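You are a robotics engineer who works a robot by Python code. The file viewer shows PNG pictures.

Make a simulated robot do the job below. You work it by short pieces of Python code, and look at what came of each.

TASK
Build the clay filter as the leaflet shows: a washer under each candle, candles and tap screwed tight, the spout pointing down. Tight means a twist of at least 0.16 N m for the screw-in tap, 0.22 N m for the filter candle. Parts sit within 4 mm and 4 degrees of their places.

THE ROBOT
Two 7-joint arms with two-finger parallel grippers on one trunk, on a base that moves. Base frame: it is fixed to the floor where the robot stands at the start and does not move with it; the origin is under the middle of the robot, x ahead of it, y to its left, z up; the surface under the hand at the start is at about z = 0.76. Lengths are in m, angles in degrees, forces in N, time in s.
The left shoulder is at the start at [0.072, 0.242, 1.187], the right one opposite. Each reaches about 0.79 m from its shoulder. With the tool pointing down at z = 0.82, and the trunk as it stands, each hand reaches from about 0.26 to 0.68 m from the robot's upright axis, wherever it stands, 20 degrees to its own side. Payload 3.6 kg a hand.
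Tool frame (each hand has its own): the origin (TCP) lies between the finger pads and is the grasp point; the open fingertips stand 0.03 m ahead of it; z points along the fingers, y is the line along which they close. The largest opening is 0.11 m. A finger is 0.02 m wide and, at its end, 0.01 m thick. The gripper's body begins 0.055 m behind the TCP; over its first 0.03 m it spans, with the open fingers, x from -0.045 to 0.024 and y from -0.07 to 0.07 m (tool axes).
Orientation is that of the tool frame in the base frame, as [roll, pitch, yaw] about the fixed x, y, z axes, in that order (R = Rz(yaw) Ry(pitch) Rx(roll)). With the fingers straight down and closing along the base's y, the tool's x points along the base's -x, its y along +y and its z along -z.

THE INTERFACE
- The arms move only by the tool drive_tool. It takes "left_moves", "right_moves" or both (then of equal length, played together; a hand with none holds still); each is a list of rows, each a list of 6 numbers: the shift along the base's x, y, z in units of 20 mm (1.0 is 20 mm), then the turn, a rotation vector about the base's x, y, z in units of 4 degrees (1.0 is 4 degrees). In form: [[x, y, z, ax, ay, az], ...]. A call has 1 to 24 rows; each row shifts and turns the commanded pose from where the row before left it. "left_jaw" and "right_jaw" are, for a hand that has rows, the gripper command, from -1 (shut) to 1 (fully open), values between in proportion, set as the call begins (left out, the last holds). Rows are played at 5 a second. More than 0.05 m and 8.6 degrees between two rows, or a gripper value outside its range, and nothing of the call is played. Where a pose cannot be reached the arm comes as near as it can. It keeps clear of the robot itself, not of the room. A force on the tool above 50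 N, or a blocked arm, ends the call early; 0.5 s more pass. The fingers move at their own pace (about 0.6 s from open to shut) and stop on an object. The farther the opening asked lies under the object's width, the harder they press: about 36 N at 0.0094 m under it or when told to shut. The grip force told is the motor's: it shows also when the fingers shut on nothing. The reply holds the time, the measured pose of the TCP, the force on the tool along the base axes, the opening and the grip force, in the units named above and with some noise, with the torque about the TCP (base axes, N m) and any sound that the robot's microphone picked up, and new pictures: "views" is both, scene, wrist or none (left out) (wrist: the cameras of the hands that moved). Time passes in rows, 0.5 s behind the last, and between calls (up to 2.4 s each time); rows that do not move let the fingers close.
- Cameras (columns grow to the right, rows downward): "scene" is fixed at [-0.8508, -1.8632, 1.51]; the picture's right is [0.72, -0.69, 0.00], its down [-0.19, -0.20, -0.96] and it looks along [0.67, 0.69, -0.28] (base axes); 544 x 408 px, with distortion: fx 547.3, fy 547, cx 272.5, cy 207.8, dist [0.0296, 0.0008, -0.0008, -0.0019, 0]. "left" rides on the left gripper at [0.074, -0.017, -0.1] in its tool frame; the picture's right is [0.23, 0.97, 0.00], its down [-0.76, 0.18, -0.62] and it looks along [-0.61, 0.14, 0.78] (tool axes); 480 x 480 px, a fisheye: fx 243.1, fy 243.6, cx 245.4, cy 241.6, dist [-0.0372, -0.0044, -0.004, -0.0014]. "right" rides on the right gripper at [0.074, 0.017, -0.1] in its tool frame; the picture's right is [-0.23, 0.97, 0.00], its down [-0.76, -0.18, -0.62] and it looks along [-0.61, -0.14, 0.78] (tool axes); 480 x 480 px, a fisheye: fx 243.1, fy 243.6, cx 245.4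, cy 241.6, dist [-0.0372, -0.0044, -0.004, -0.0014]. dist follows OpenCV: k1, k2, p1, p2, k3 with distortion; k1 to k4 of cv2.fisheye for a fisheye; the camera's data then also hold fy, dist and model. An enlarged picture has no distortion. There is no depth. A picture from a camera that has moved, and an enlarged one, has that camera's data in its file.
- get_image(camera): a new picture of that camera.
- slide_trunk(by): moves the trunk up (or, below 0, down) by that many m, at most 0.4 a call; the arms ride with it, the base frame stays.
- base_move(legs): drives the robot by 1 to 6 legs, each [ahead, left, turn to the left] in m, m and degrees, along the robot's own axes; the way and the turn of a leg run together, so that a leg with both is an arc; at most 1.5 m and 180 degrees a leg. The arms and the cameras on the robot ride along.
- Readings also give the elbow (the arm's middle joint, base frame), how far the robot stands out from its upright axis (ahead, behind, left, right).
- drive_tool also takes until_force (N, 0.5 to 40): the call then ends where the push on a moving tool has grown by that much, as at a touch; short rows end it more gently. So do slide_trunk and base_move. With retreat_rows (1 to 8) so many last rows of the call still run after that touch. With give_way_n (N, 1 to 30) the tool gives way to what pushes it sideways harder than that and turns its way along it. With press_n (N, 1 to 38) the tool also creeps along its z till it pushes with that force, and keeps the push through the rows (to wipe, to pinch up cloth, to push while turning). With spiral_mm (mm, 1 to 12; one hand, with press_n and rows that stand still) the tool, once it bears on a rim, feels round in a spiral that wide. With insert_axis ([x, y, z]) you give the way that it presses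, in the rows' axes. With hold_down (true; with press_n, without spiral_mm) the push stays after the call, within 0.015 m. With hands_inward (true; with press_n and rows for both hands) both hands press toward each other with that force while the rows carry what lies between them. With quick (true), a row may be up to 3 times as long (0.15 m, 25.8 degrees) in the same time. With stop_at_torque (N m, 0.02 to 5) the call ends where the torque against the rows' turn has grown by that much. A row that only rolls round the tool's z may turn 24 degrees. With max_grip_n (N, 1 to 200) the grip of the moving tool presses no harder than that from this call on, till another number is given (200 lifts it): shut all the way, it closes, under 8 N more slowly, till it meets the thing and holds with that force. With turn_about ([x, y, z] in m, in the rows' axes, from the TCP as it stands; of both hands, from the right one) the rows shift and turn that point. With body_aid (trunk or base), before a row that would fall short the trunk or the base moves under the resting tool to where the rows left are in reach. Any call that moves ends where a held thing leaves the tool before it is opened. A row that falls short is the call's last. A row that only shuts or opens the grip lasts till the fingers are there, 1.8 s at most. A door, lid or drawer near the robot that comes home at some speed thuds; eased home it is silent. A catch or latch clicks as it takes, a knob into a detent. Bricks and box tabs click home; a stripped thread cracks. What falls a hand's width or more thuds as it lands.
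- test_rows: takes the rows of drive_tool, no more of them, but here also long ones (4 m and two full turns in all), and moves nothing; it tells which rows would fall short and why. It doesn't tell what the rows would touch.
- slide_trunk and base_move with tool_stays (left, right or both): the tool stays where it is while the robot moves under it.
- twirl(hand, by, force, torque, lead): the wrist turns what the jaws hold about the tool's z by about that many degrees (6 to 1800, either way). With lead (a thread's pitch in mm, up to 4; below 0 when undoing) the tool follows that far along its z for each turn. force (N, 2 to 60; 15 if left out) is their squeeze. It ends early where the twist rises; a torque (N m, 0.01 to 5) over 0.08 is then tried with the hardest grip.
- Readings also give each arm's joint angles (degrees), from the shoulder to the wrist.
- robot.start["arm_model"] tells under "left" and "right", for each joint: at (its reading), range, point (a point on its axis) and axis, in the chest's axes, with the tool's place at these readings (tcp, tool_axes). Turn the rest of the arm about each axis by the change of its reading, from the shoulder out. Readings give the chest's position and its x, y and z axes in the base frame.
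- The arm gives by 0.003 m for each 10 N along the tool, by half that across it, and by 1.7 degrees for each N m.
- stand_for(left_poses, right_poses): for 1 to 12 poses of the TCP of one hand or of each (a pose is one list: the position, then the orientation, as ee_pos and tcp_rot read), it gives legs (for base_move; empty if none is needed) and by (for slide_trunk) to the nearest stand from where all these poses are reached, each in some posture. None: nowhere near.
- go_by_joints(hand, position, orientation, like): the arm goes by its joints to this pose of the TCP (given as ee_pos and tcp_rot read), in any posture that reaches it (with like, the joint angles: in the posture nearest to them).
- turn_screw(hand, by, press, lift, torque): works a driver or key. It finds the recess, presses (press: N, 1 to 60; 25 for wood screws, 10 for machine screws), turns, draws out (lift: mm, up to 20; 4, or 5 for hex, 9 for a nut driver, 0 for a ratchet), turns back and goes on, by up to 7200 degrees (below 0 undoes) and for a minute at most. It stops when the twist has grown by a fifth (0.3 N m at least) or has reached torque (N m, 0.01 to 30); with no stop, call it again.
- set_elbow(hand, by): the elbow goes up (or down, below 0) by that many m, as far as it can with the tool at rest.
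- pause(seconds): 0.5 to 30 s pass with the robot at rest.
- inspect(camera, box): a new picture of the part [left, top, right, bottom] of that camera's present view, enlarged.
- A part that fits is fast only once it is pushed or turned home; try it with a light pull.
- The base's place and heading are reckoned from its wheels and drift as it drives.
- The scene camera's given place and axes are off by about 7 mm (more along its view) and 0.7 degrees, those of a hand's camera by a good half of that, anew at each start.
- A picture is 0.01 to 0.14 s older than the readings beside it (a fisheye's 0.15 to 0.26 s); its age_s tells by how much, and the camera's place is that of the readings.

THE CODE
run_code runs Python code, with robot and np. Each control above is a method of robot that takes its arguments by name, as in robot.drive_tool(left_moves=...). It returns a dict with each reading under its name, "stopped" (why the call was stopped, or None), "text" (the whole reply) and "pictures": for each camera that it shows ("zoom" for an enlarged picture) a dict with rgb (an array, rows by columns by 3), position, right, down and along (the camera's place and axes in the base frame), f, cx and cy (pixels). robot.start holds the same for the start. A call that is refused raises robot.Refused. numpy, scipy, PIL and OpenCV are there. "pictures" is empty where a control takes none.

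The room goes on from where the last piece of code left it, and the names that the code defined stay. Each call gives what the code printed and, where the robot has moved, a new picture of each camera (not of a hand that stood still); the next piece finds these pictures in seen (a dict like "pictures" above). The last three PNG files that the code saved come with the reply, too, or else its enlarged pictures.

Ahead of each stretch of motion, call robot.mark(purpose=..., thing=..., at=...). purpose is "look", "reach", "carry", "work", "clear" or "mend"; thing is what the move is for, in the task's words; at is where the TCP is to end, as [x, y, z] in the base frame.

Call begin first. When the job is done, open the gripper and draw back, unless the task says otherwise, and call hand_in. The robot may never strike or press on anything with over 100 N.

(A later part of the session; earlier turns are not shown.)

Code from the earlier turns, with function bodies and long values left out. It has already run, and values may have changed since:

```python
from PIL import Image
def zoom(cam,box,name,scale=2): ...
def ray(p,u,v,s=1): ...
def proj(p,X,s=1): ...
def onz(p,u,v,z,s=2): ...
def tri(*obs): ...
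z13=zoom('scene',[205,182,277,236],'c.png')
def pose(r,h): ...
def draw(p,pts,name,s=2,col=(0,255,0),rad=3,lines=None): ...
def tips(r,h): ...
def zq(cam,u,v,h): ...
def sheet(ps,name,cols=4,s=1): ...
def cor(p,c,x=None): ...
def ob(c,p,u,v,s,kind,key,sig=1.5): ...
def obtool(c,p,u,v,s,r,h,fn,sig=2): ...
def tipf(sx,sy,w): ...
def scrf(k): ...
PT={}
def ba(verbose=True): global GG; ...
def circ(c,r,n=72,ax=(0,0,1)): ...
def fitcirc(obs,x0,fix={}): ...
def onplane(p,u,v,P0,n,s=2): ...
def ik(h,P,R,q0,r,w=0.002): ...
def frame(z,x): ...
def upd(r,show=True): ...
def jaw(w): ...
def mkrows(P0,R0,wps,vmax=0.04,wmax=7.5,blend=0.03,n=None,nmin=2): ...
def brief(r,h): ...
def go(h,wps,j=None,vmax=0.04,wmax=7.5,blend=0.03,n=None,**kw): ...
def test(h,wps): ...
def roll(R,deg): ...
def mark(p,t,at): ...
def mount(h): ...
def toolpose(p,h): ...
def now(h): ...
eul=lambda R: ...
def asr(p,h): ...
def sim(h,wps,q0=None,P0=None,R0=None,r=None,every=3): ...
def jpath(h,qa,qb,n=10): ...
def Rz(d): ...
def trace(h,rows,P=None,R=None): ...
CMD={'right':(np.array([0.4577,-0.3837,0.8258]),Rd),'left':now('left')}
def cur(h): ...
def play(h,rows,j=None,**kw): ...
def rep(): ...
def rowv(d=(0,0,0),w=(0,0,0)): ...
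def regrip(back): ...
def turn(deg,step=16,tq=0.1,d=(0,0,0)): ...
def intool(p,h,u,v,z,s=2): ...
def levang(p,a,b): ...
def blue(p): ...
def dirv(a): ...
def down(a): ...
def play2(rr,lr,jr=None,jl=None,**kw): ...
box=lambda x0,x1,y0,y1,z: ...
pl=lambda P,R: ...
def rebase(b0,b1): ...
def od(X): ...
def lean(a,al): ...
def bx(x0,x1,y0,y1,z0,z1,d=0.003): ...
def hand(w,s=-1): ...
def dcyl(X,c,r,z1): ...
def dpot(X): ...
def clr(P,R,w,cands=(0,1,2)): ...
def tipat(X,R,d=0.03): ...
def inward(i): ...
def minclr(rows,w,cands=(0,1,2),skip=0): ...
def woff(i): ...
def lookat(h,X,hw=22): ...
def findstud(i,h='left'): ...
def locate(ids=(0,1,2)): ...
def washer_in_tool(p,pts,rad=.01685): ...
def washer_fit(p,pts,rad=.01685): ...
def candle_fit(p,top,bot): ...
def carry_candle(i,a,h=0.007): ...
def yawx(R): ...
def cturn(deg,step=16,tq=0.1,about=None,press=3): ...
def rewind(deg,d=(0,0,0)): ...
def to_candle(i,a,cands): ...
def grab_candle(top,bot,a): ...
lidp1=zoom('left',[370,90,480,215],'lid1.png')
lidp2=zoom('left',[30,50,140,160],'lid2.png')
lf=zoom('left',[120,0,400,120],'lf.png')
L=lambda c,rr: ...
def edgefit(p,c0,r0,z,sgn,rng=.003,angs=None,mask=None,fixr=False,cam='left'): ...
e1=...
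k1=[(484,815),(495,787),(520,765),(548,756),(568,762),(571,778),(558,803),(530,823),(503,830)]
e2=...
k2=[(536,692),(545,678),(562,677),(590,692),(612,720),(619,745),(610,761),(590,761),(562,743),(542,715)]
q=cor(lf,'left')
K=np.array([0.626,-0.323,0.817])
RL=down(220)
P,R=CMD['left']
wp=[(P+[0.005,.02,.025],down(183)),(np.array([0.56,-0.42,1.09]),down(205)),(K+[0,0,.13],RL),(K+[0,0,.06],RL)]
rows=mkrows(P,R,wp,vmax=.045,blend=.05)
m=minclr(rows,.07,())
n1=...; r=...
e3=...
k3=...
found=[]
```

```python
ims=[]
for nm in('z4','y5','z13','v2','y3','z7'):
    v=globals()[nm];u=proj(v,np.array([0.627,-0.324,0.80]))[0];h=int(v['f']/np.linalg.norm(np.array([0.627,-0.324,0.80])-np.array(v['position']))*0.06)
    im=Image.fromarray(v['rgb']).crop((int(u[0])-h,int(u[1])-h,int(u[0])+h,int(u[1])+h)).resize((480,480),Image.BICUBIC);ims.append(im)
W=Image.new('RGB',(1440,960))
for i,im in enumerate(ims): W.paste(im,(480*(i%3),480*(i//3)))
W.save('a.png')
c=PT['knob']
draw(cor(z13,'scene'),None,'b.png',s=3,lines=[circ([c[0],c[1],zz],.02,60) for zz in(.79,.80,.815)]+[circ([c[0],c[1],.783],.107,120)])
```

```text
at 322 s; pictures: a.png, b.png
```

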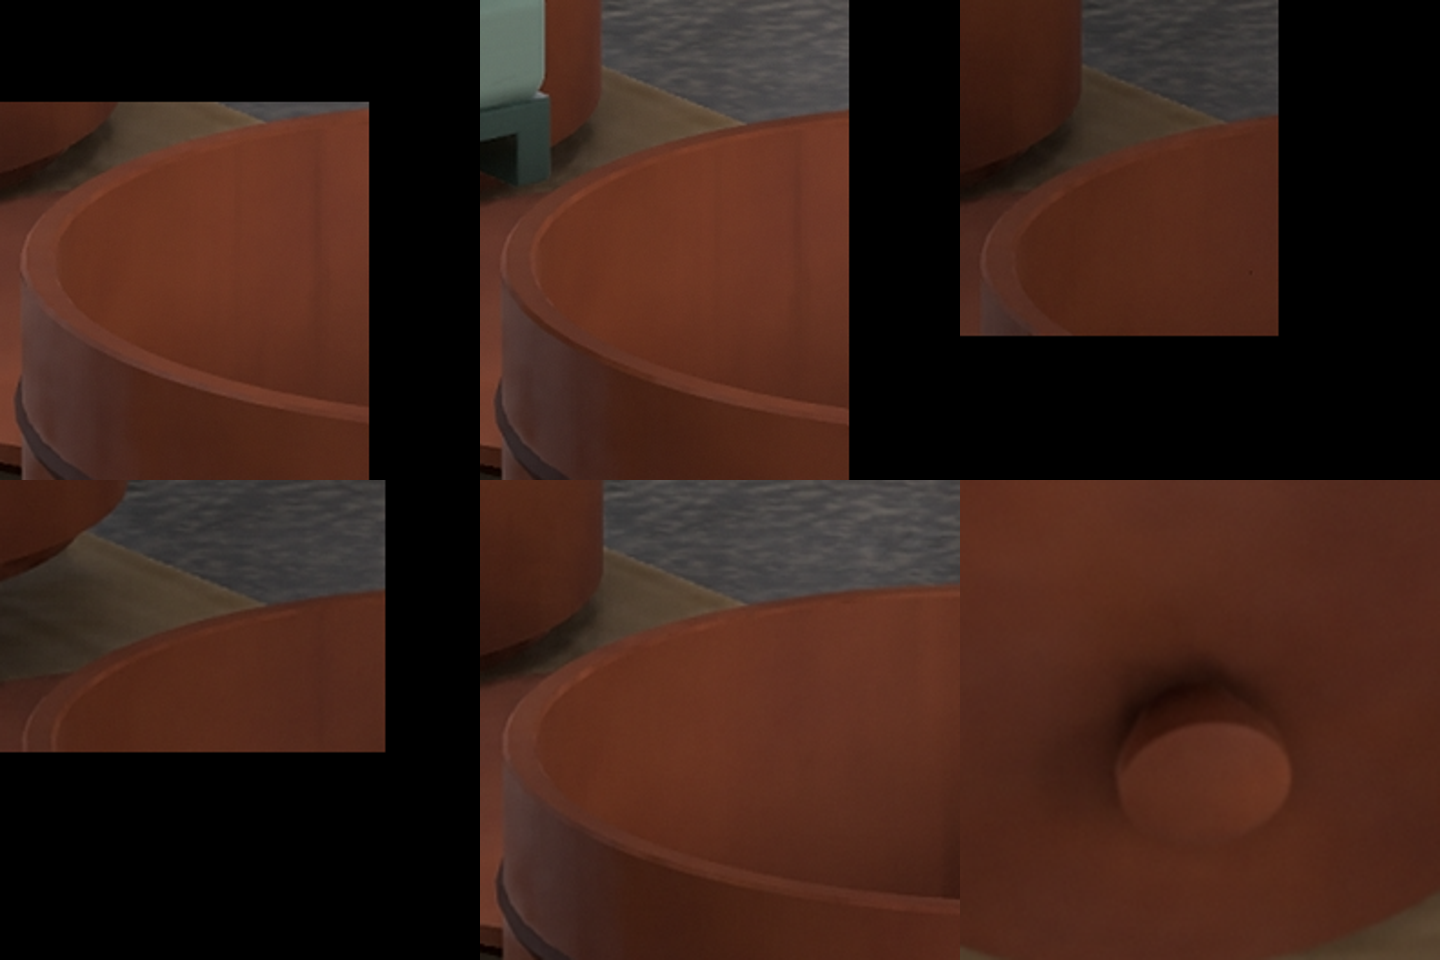

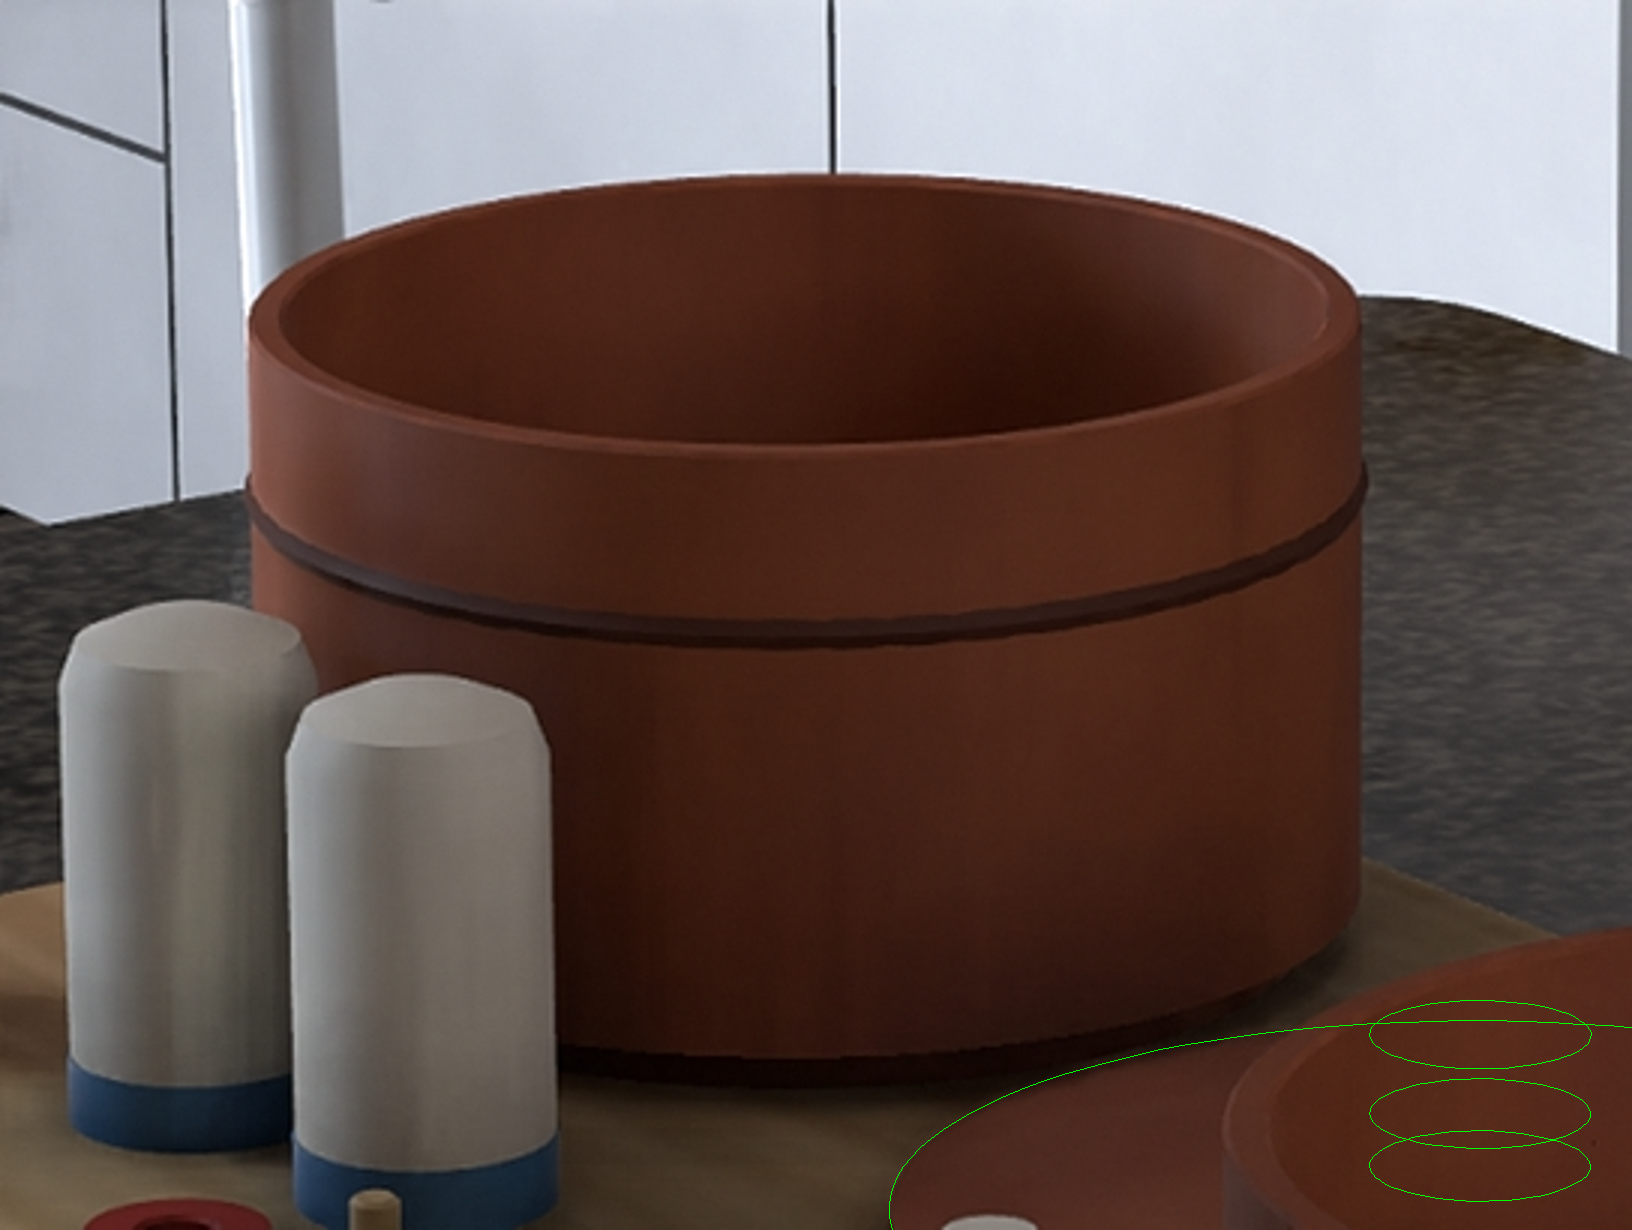

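```python
ims=[]
for nm in('z7','v1','u6','lidp1','lidp2','u4'):
    v=globals()[nm];X=np.array([0.627,-0.324,0.805]);u=proj(v,X)[0];h=int(v['f']/((X-np.array(v['position']))@np.array(v['along']))*0.055)
    a=np.clip(v['rgb'].astype(float)*1.8,0,255).astype(np.uint8)
    im=Image.fromarray(a).crop((int(u[0])-h,int(u[1])-h,int(u[0])+h,int(u[1])+h)).resize((480,480),Image.BICUBIC);ims.append(im)
W=Image.new('RGB',(1440,960))
for i,im in enumerate(ims): W.paste(im,(480*(i%3),480*(i//3)))
W.save('a.png')
```

```text
at 322 s; pictures: a.png
```

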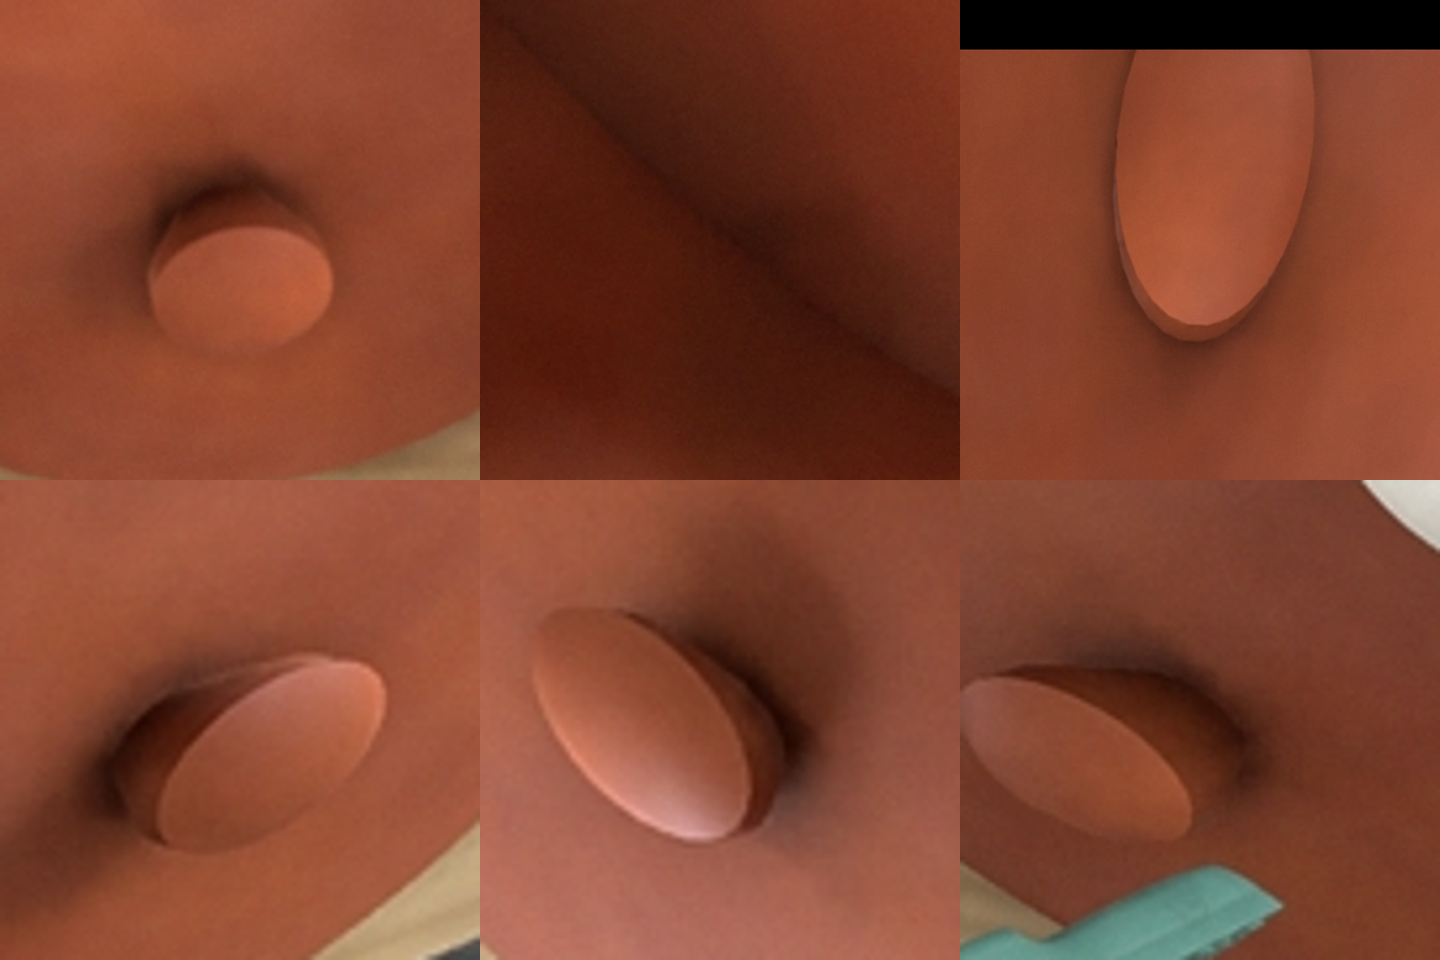

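```python
T=np.array([0.6275,-0.3197,0.8285])+0.0008*RL[:,0]
mark('reach','lid',T)
r=go('left',[(T+[0,0,.03],RL),(T,RL)],vmax=.018)
n2=zoom('left',[150,80,340,270],'n2.png')
```

```text
t 322.9 stop None P [0.6278, -0.3186, 0.829] [179.7, 0.0, -140.3] F [0.4, 0.1, -0.8] T [-0.01, 0.03, 0.02] w 0.0658 0.0 q [95.8, 42.1, -117.8, 75.7, -104.2, 71.9, -108.0] el [0.4478, -0.1386, 1.1561] {"left joints allow a turn about the tool's z of": [60.0, -290.0]}
   now [ 0.6253 -0.3205  0.8286] err [-0.0016 -0.0003  0.0001] [ 0.33  0.25 -0.26]
at 323 s; pictures: scene, left, n2.png
```

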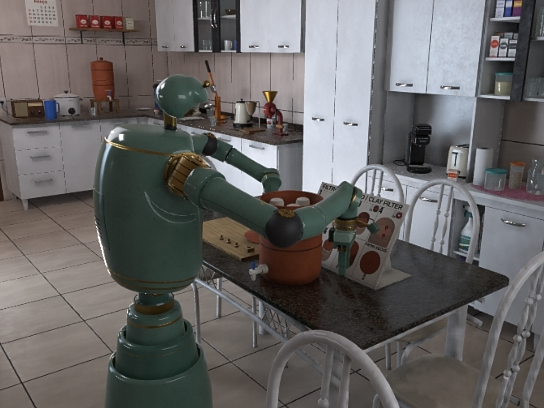

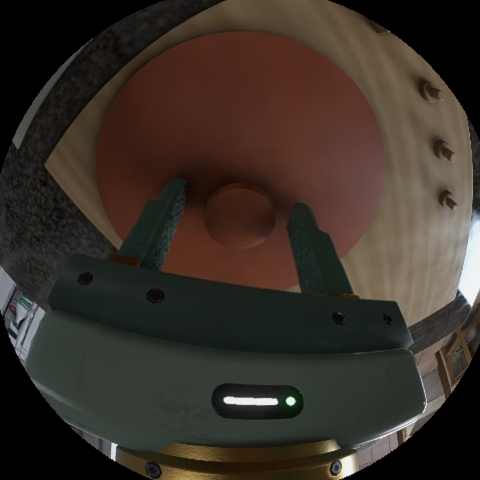

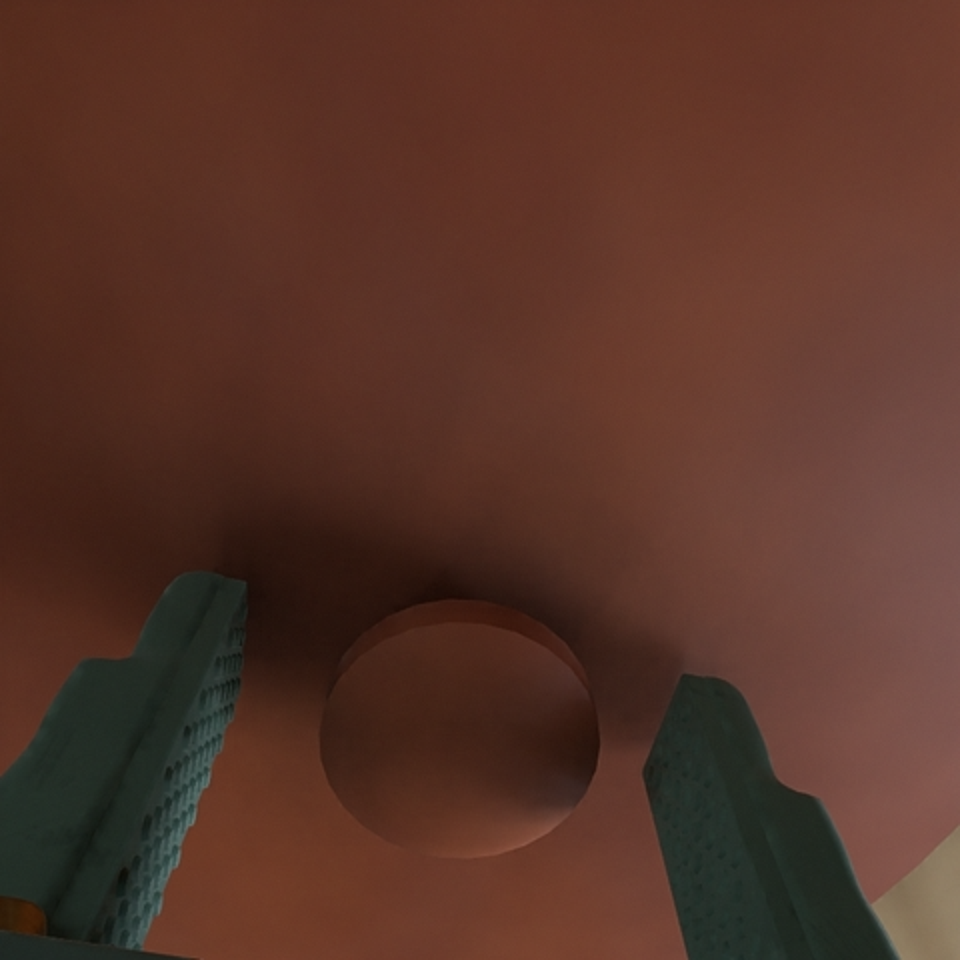

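```python
k4=[(460,622),(400,632),(350,665),(325,705),(320,745),(335,795),(385,840),(460,858),(535,840),(585,795),(600,745),(594,700),(570,668),(520,633)]
f=fitcirc([('left',n1,2,k3),('left',n2,2,k4)],[.625,-.317,.817,.02]);print(f)
f2=fitcirc([('left',n2,2,k4)],[.625,-.317,.817,.02],{3:f[0][3]});P,R=toolpose(n2,'left');kt=R.T@(f2[0][:3]-P);print(f2,kt)
if abs(kt[0]+.0008)<.003 and abs(kt[1])<.003:
    d=R@np.array([kt[0]+.0008,kt[1],0]);d[2]=0
    r=play('left',[rowv(d if np.linalg.norm(d)>.001 else (0,0,0)),rowv(),rowv(),rowv(),rowv()],j=-1,max_grip_n=200)
    g0=robot.get_image(camera='left')['pictures']['left']
    if .034<r['left_grip_width']<.042:
        mark('carry','lid',[0.4295,-0.6307,1.086])
        r=play('left',[rowv([0,0,.004]),rowv([0,0,.008]),rowv([0,0,.008]),rowv(),rowv()])
        g1=robot.get_image(camera='left')['pictures']['left']
```

```text
(array([ 0.6286, -0.317 ,  0.8092,  0.0208]), 0.0006)
(array([ 0.628 , -0.3173,  0.8101,  0.0208]), 0.0002) [-0.0042  0.0006  0.0185]
at 323 s; pictures: none, as the robot has not moved
```

```python
f2=fitcirc([('left',n2,2,k4)],[.625,-.317,.817,.02],{3:.0202});kt=R.T@(f2[0][:3]-P);print(f2,kt)
d=R@np.array([kt[0]+.0008,kt[1],0]);d[2]=0
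r=play('left',[rowv(d),rowv(),rowv(),rowv(),rowv()],j=-1,max_grip_n=200)
g0=robot.get_image(camera='left')['pictures']['left']
if .034<r['left_grip_width']<.042:
    mark('carry','lid',[0.4295,-0.6307,1.086])
    r=play('left',[rowv([0,0,.004]),rowv([0,0,.008]),rowv([0,0,.008]),rowv(),rowv()])
    g1=robot.get_image(camera='left')['pictures']['left']
    W=Image.new('RGB',(1440,720))
    for i,g in enumerate((g0,g1)): W.paste(Image.fromarray(g['rgb']).resize((720,720),Image.BICUBIC),(720*i,0))
    W.save('a.png')
```

```text
(array([ 0.6266, -0.319 ,  0.8134,  0.0202]), 0.0002) [-0.002   0.0002  0.0152]
t 323.9 stop None P [0.6279, -0.3199, 0.8281] [179.8, 0.1, -139.8] F [0.5, 0.4, 0.4] T [0.4, 0.32, 0.04] w 0.0394 35.5 q [95.7, 42.0, -117.7, 75.4, -104.2, 71.9, -107.7] el [0.4548, -0.1369, 1.1549] {'left_mean force': [-0.18, 0.07, -0.15], 'right_mean force': [-0.11, -0.14, 0.25], "left joints allow a turn about the tool's z of": [60.0, -290.0]}
   now [ 0.6277 -0.3193  0.8278] err [ 0.     -0.     -0.0007] [0.27 0.19 0.17]
t 325.0 stop None P [0.6287, -0.3175, 0.8477] [-179.9, 0.1, -139.8] F [-0.1, 0.9, -6.0] T [0.05, -0.01, -0.02] w 0.0394 35.9 q [98.4, 43.7, -117.8, 78.1, -104.5, 73.7, -107.8] el [0.448, -0.1284, 1.1693] {'left_mean force': [-0.06, -0.4, -5.38], 'right_mean force': [0.05, 0.18, -0.38], "left joints allow a turn about the tool's z of": [60.0, -290.0]}
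   now [ 0.6277 -0.3171  0.8477] err [ 0.      0.0022 -0.0008] [-0.06 -0.01  0.3 ]
at 325 s; pictures: scene, left, a.png
```

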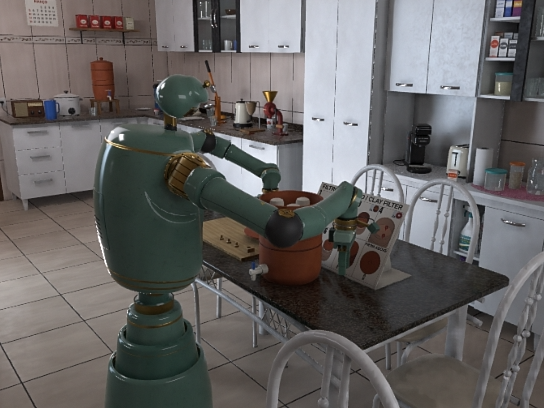

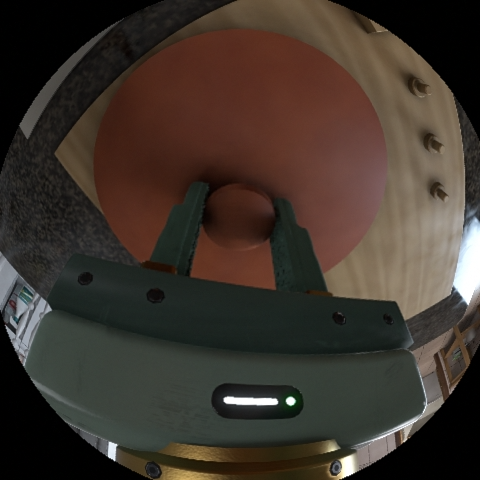

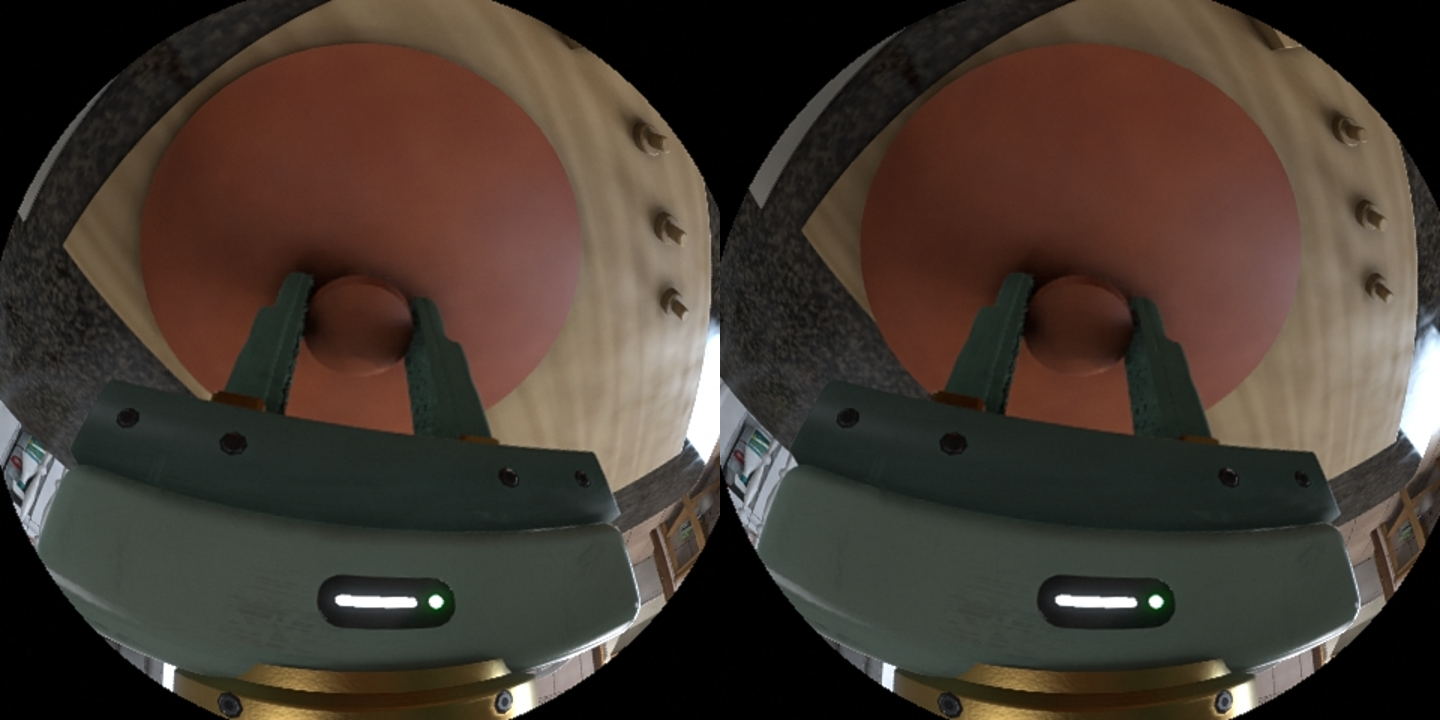

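```python
P,R=CMD['left'];C=np.array([0.4298,-0.6305,1.102])
wp=[(np.array([0.60,-0.345,1.125]),RL),(np.array([C[0],C[1],1.13]),RL),(C,RL)]
rows=mkrows(P,R,wp,vmax=.033,blend=.06)
disc=np.vstack([circ([0,0,z],rr,72) for z in(.045,.058) for rr in(.108,.09,.06,.03)])
cc=[round(1000*dpot(P_+disc@R_.T)) for P_,R_ in trace('left',rows)];print(len(rows),cc)
t=test('left',wp+[(C-[0,0,.02],RL)])['text']
if 'every' in t and min(cc[:-3])>18:
    r=play('left',rows+[rowv()]*(24-len(rows) if 22<=len(rows)<24 else 1))
    s=zoom('scene',[252,175,332,235],'s.png')
    g2=robot.get_image(camera='left')['pictures']['left']
    rr_=robot.get_image(camera='right')['pictures']['right'];Image.fromarray(rr_['rgb']).resize((960,960)).save('r.png')
```

```text
22 [150, 147, 143, 139, 134, 130, 126, 122, 113, 98, 78, 51, 31, 30, 31, 31, 31, 32, 31, 25, 16, 5]
every row is in reach
t 329.9 stop None P [0.4291, -0.6311, 1.1017] [180.0, 0.1, -140.0] F [0.6, -0.2, -5.7] T [0.01, 0.01, -0.01] w 0.0394 36.3 q [123.3, 3.1, -102.0, 80.9, -95.6, 101.9, -78.4] el [0.4196, -0.342, 1.3066] {'left_mean force': [0.05, -0.33, -6.15], 'right_mean force': [0.3, -0.04, -0.02], "left joints allow a turn about the tool's z of": [90.0, -250.0]}
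   now [ 0.4275 -0.6306  1.1015] err [-0.0023 -0.0001 -0.0005] [ 0.04 -0.05 -0.14]
at 330 s; pictures: scene, left, s.png, r.png
```

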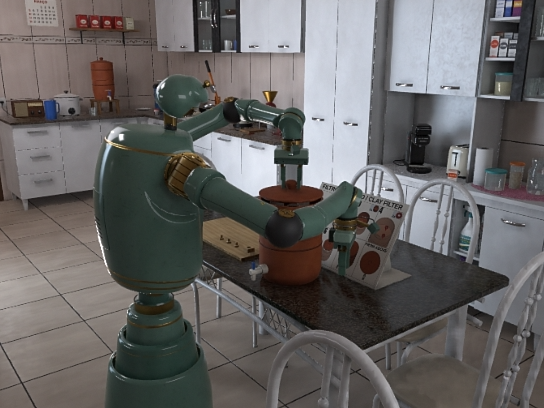

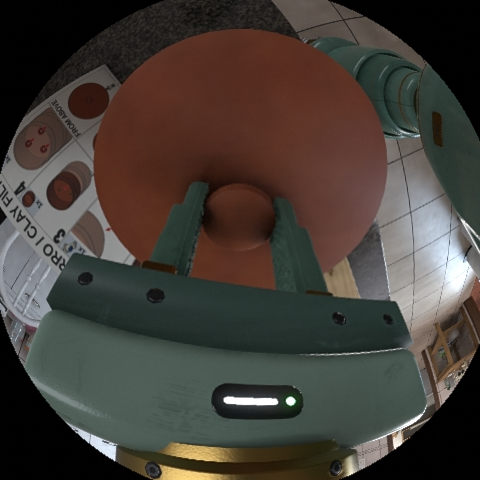

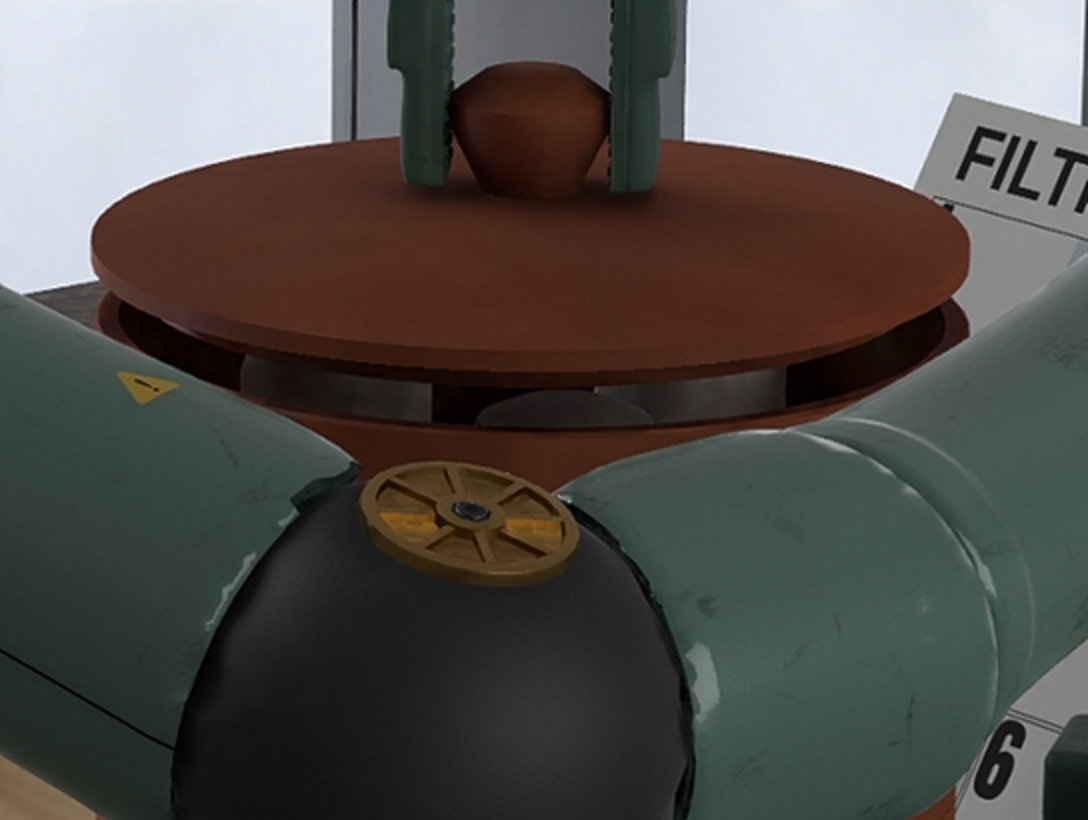

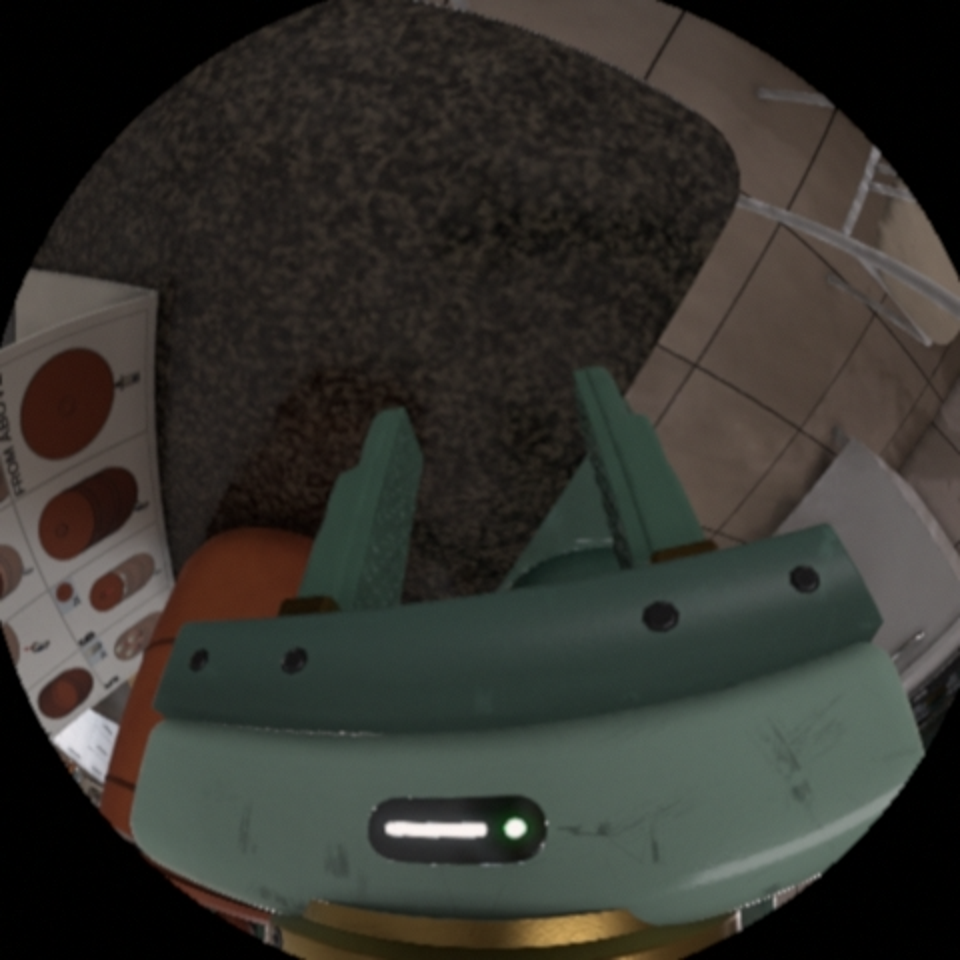

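```python
r=play('left',[rowv([.0008,-.0002,-.003])]+[rowv([0,0,-.003])]*2+[rowv([0,0,-.002])]*7,until_force=6)
print(r['text'][:300])
s=zoom('scene',[252,175,332,235],'s.png')
```

```text
t 332.1 stop stopped in row 9 (left hand): the force on the tool changed by as much as was asked; the commanded pose now lies on the row's line, as far along as the tool got P [0.4299, -0.6301, 1.0876] [179.7, 0.0, -140.1] F [1.1, 0.2, -3.4] T [0.22, 0.0, -0.04] w 0.0394 36.0 q [121.7, 3.0, -102.7, 81.2, -96.2, 100.4, -77.5] el [0.4199, -0.343, 1.2974] {"left joints allow a turn about the tool's z of": [90.0, -250.0], 'stopped in row 9 (left hand)': "the force on the tool changed by as much as was asked; the commanded pose now lies on the row's line, as far along as the tool got"}
   now [ 0.4297 -0.6308  1.0872] err [-0.0009 -0.0001  0.0082] [ 0.33  0.15 -0.12]
   (command reset)
t: 332.1
left_ee_pos: [0.4299, -0.6301, 1.0876]
left_tcp_rot: [179.7, 0.0, -140.1]
left_wrist_force: [1.1, 0.2, -3.4]
left_torque: [0.22, 0.0, -0.04]
left_grip_width: 0.0394
left_gripper_force: 36.0
left_joint angles: [121.7, 3.0, -102.7, 81.2, -96.2, 100.4, -77.5]
left_elbow: [0.4199, -0.343, 1.297
at 332 s; pictures: scene, left, s.png
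```

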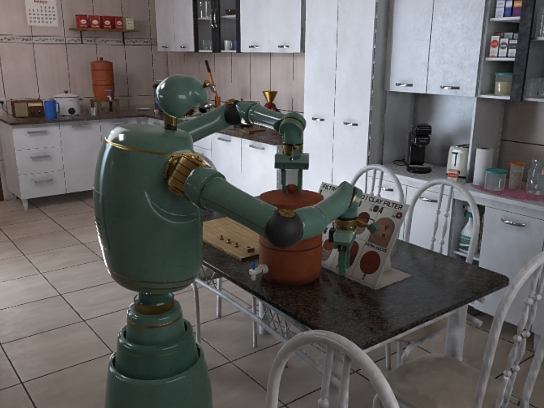

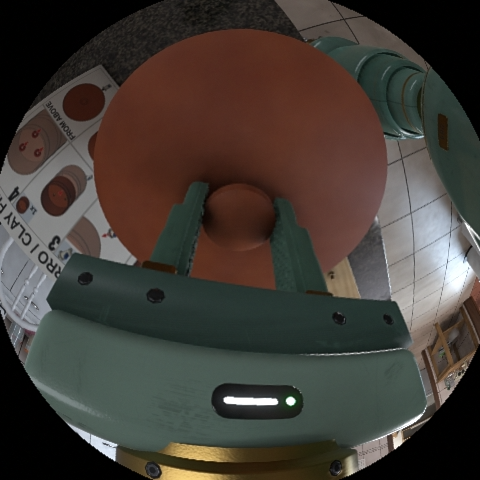

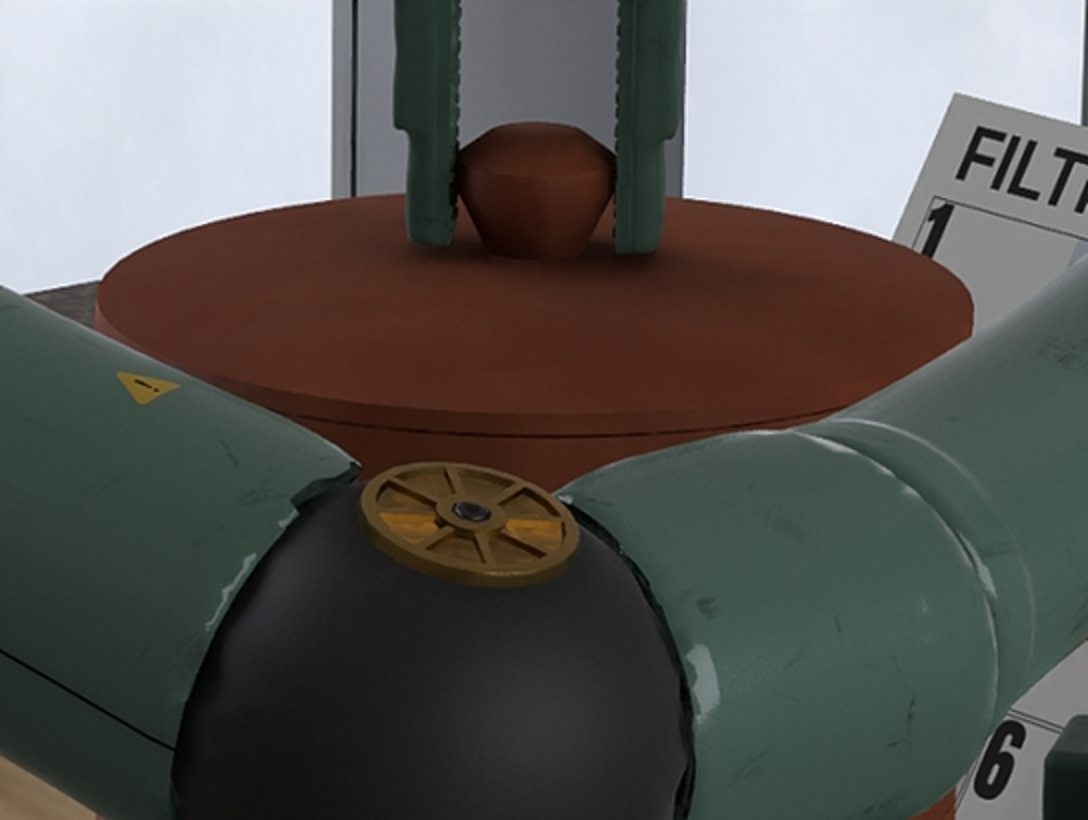

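```python
mark('carry','lid',[0.4297,-0.6305,1.086])
r=play('left',[rowv([0,0,-.0012]),rowv([0,0,-.001]),rowv(),rowv()])
print([l for l in r['text'].split('\n') if 'sound' in l or 'heard' in l])
s=zoom('scene',[252,175,332,235],'s.png')
```

```text
t 333.0 stop None P [0.4298, -0.6307, 1.0865] [179.8, 0.0, -140.3] F [1.8, -0.2, 1.2] T [0.23, 0.12, -0.03] w 0.0394 36.5 q [121.7, 3.0, -102.6, 81.2, -96.2, 100.4, -77.4] el [0.4215, -0.345, 1.3007] {'left_mean force': [1.61, 0.46, 1.04], 'right_mean force': [0.4, -0.29, 0.13], "left joints allow a turn about the tool's z of": [90.0, -250.0]}
   now [ 0.4308 -0.6327  1.0868] err [ 0.0011 -0.0019  0.0018] [-0.08 -0.1  -0.01]
[]
at 333 s; pictures: scene, s.png
```

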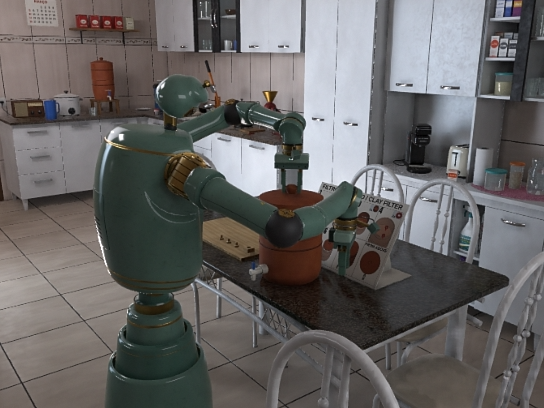

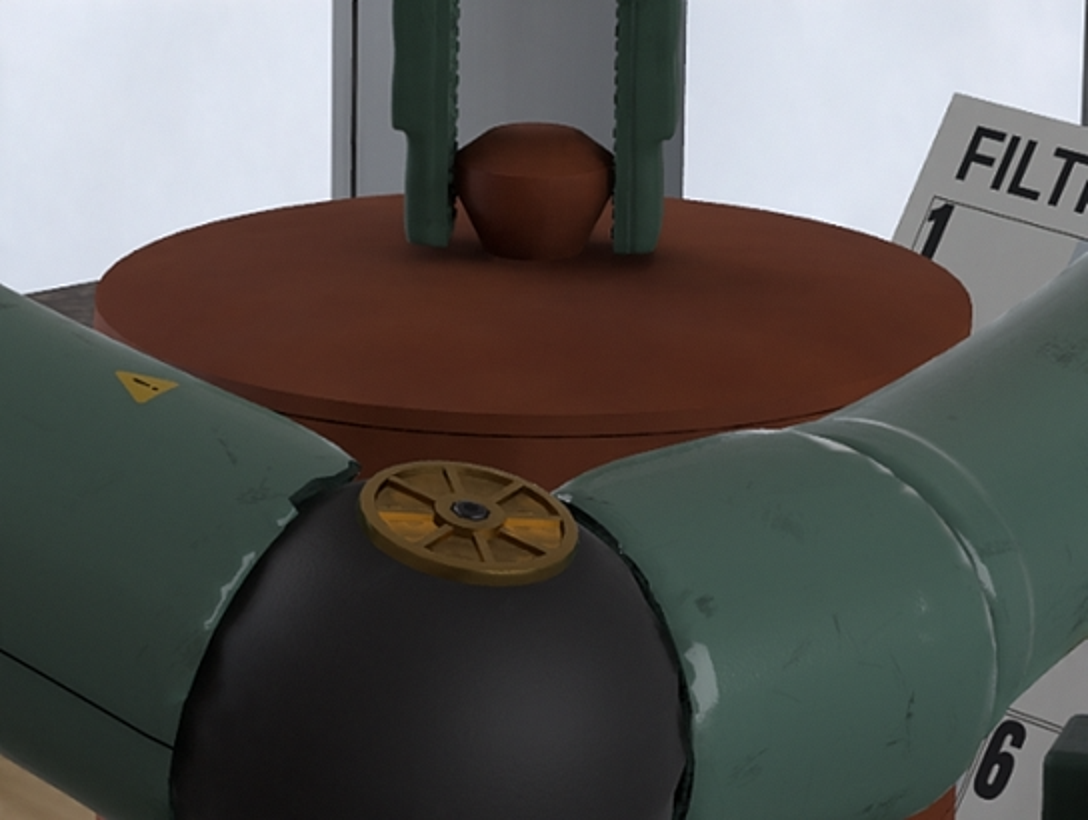

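```python
P,R=CMD['left'];E=np.array([0.47,-0.42,1.16])
wp=[(P+[0,0,.07],R),(E,down(230))]
if 'every' in test('left',wp)['text']:
    mark('clear','lid',E)
    r=play('left',[rowv(),rowv()]+mkrows(P,R,wp,blend=.03),j=jaw(0.08))
s=zoom('scene',[215,175,375,295],'s.png')
s_t=zoom('scene',[235,252,283,288],'t.png')
s_l=zoom('scene',[252,175,332,235],'l.png')
```

```text
every row is in reach
t 336.9 stop None P [0.4704, -0.4197, 1.1603] [-179.8, 0.1, -130.0] F [-0.3, 0.8, 0.5] T [-0.04, 0.01, 0.04] w 0.0796 0.0 q [136.1, 39.9, -106.0, 107.2, -96.4, 110.3, -82.8] el [0.4099, -0.1349, 1.3324] {"left joints allow a turn about the tool's z of": [90.0, -280.0]}
   now [ 0.4691 -0.4198  1.1591] err [-0.0009  0.0002 -0.0009] [-0.05 -0.21 -0.09]
at 337 s; pictures: scene, left, s.png, t.png, l.png
```

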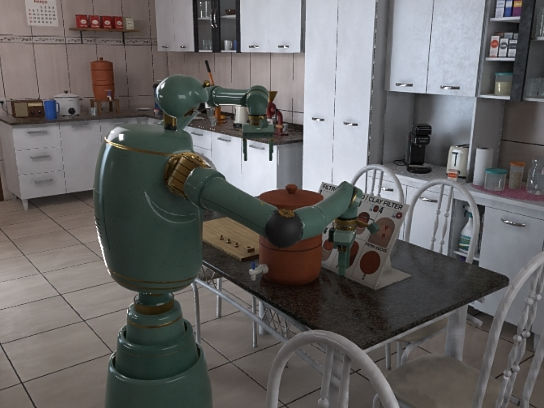

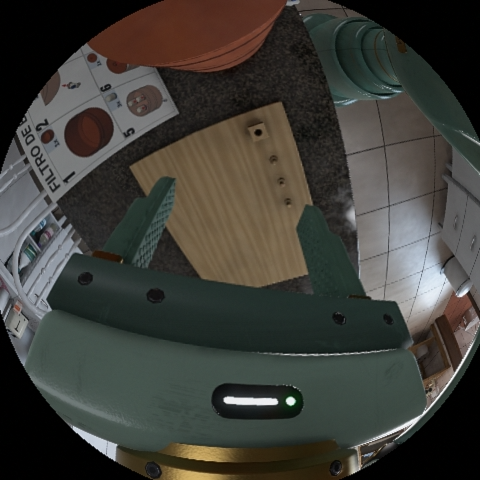

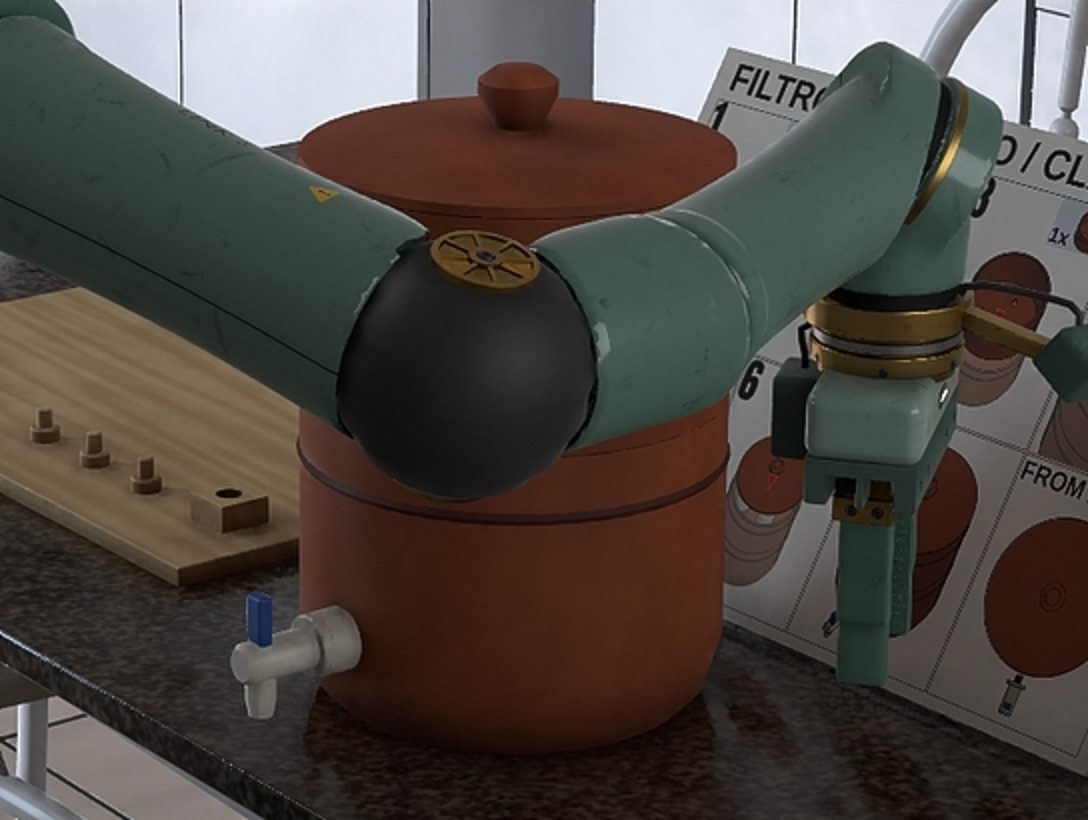

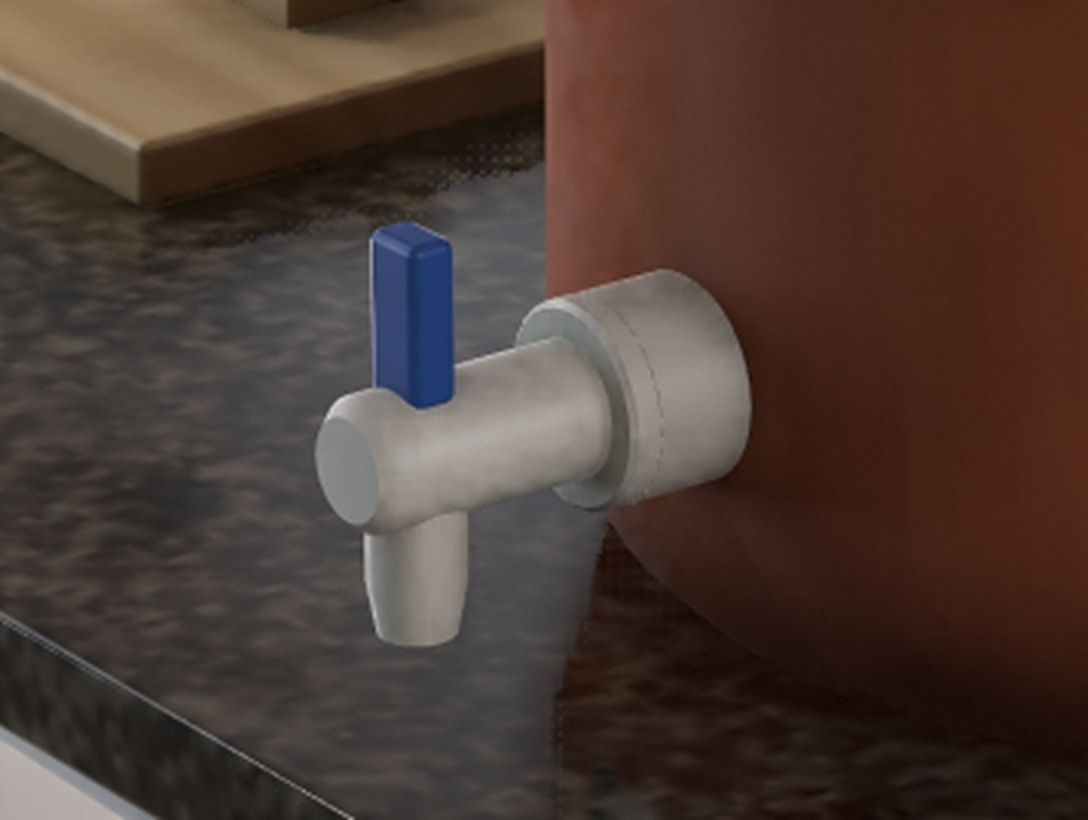

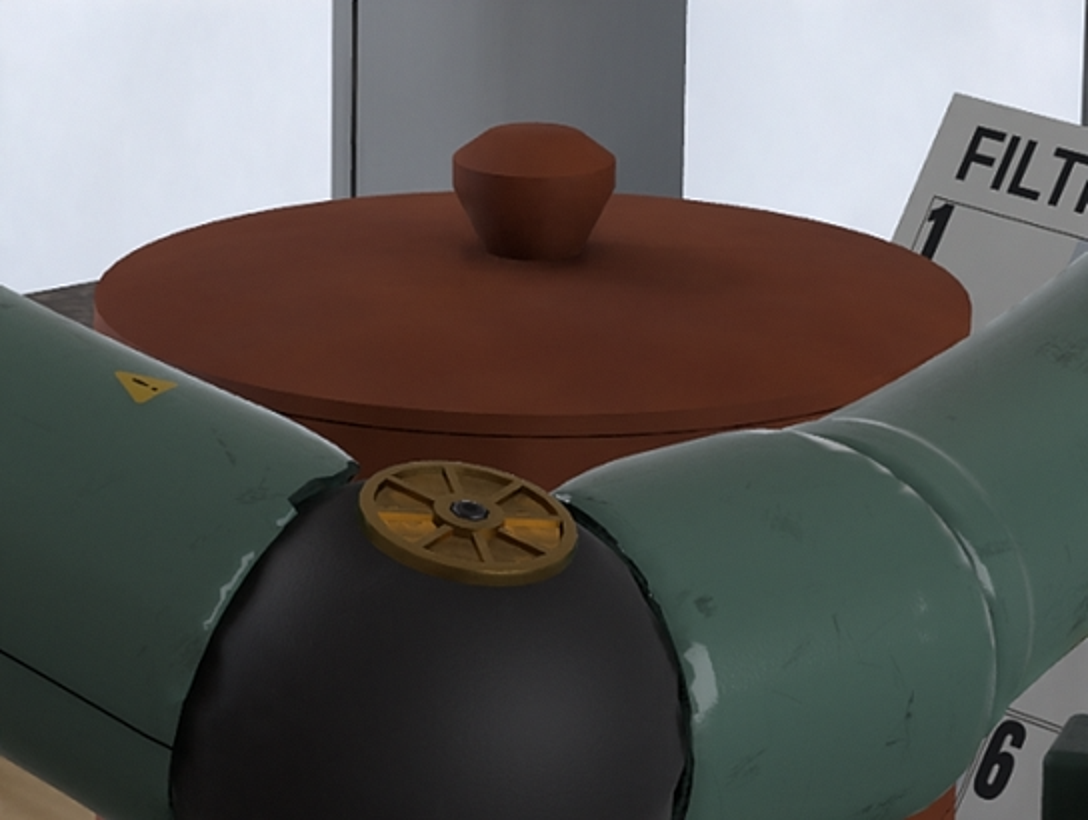

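Request:
hand_in()

```text
Handed in.
```

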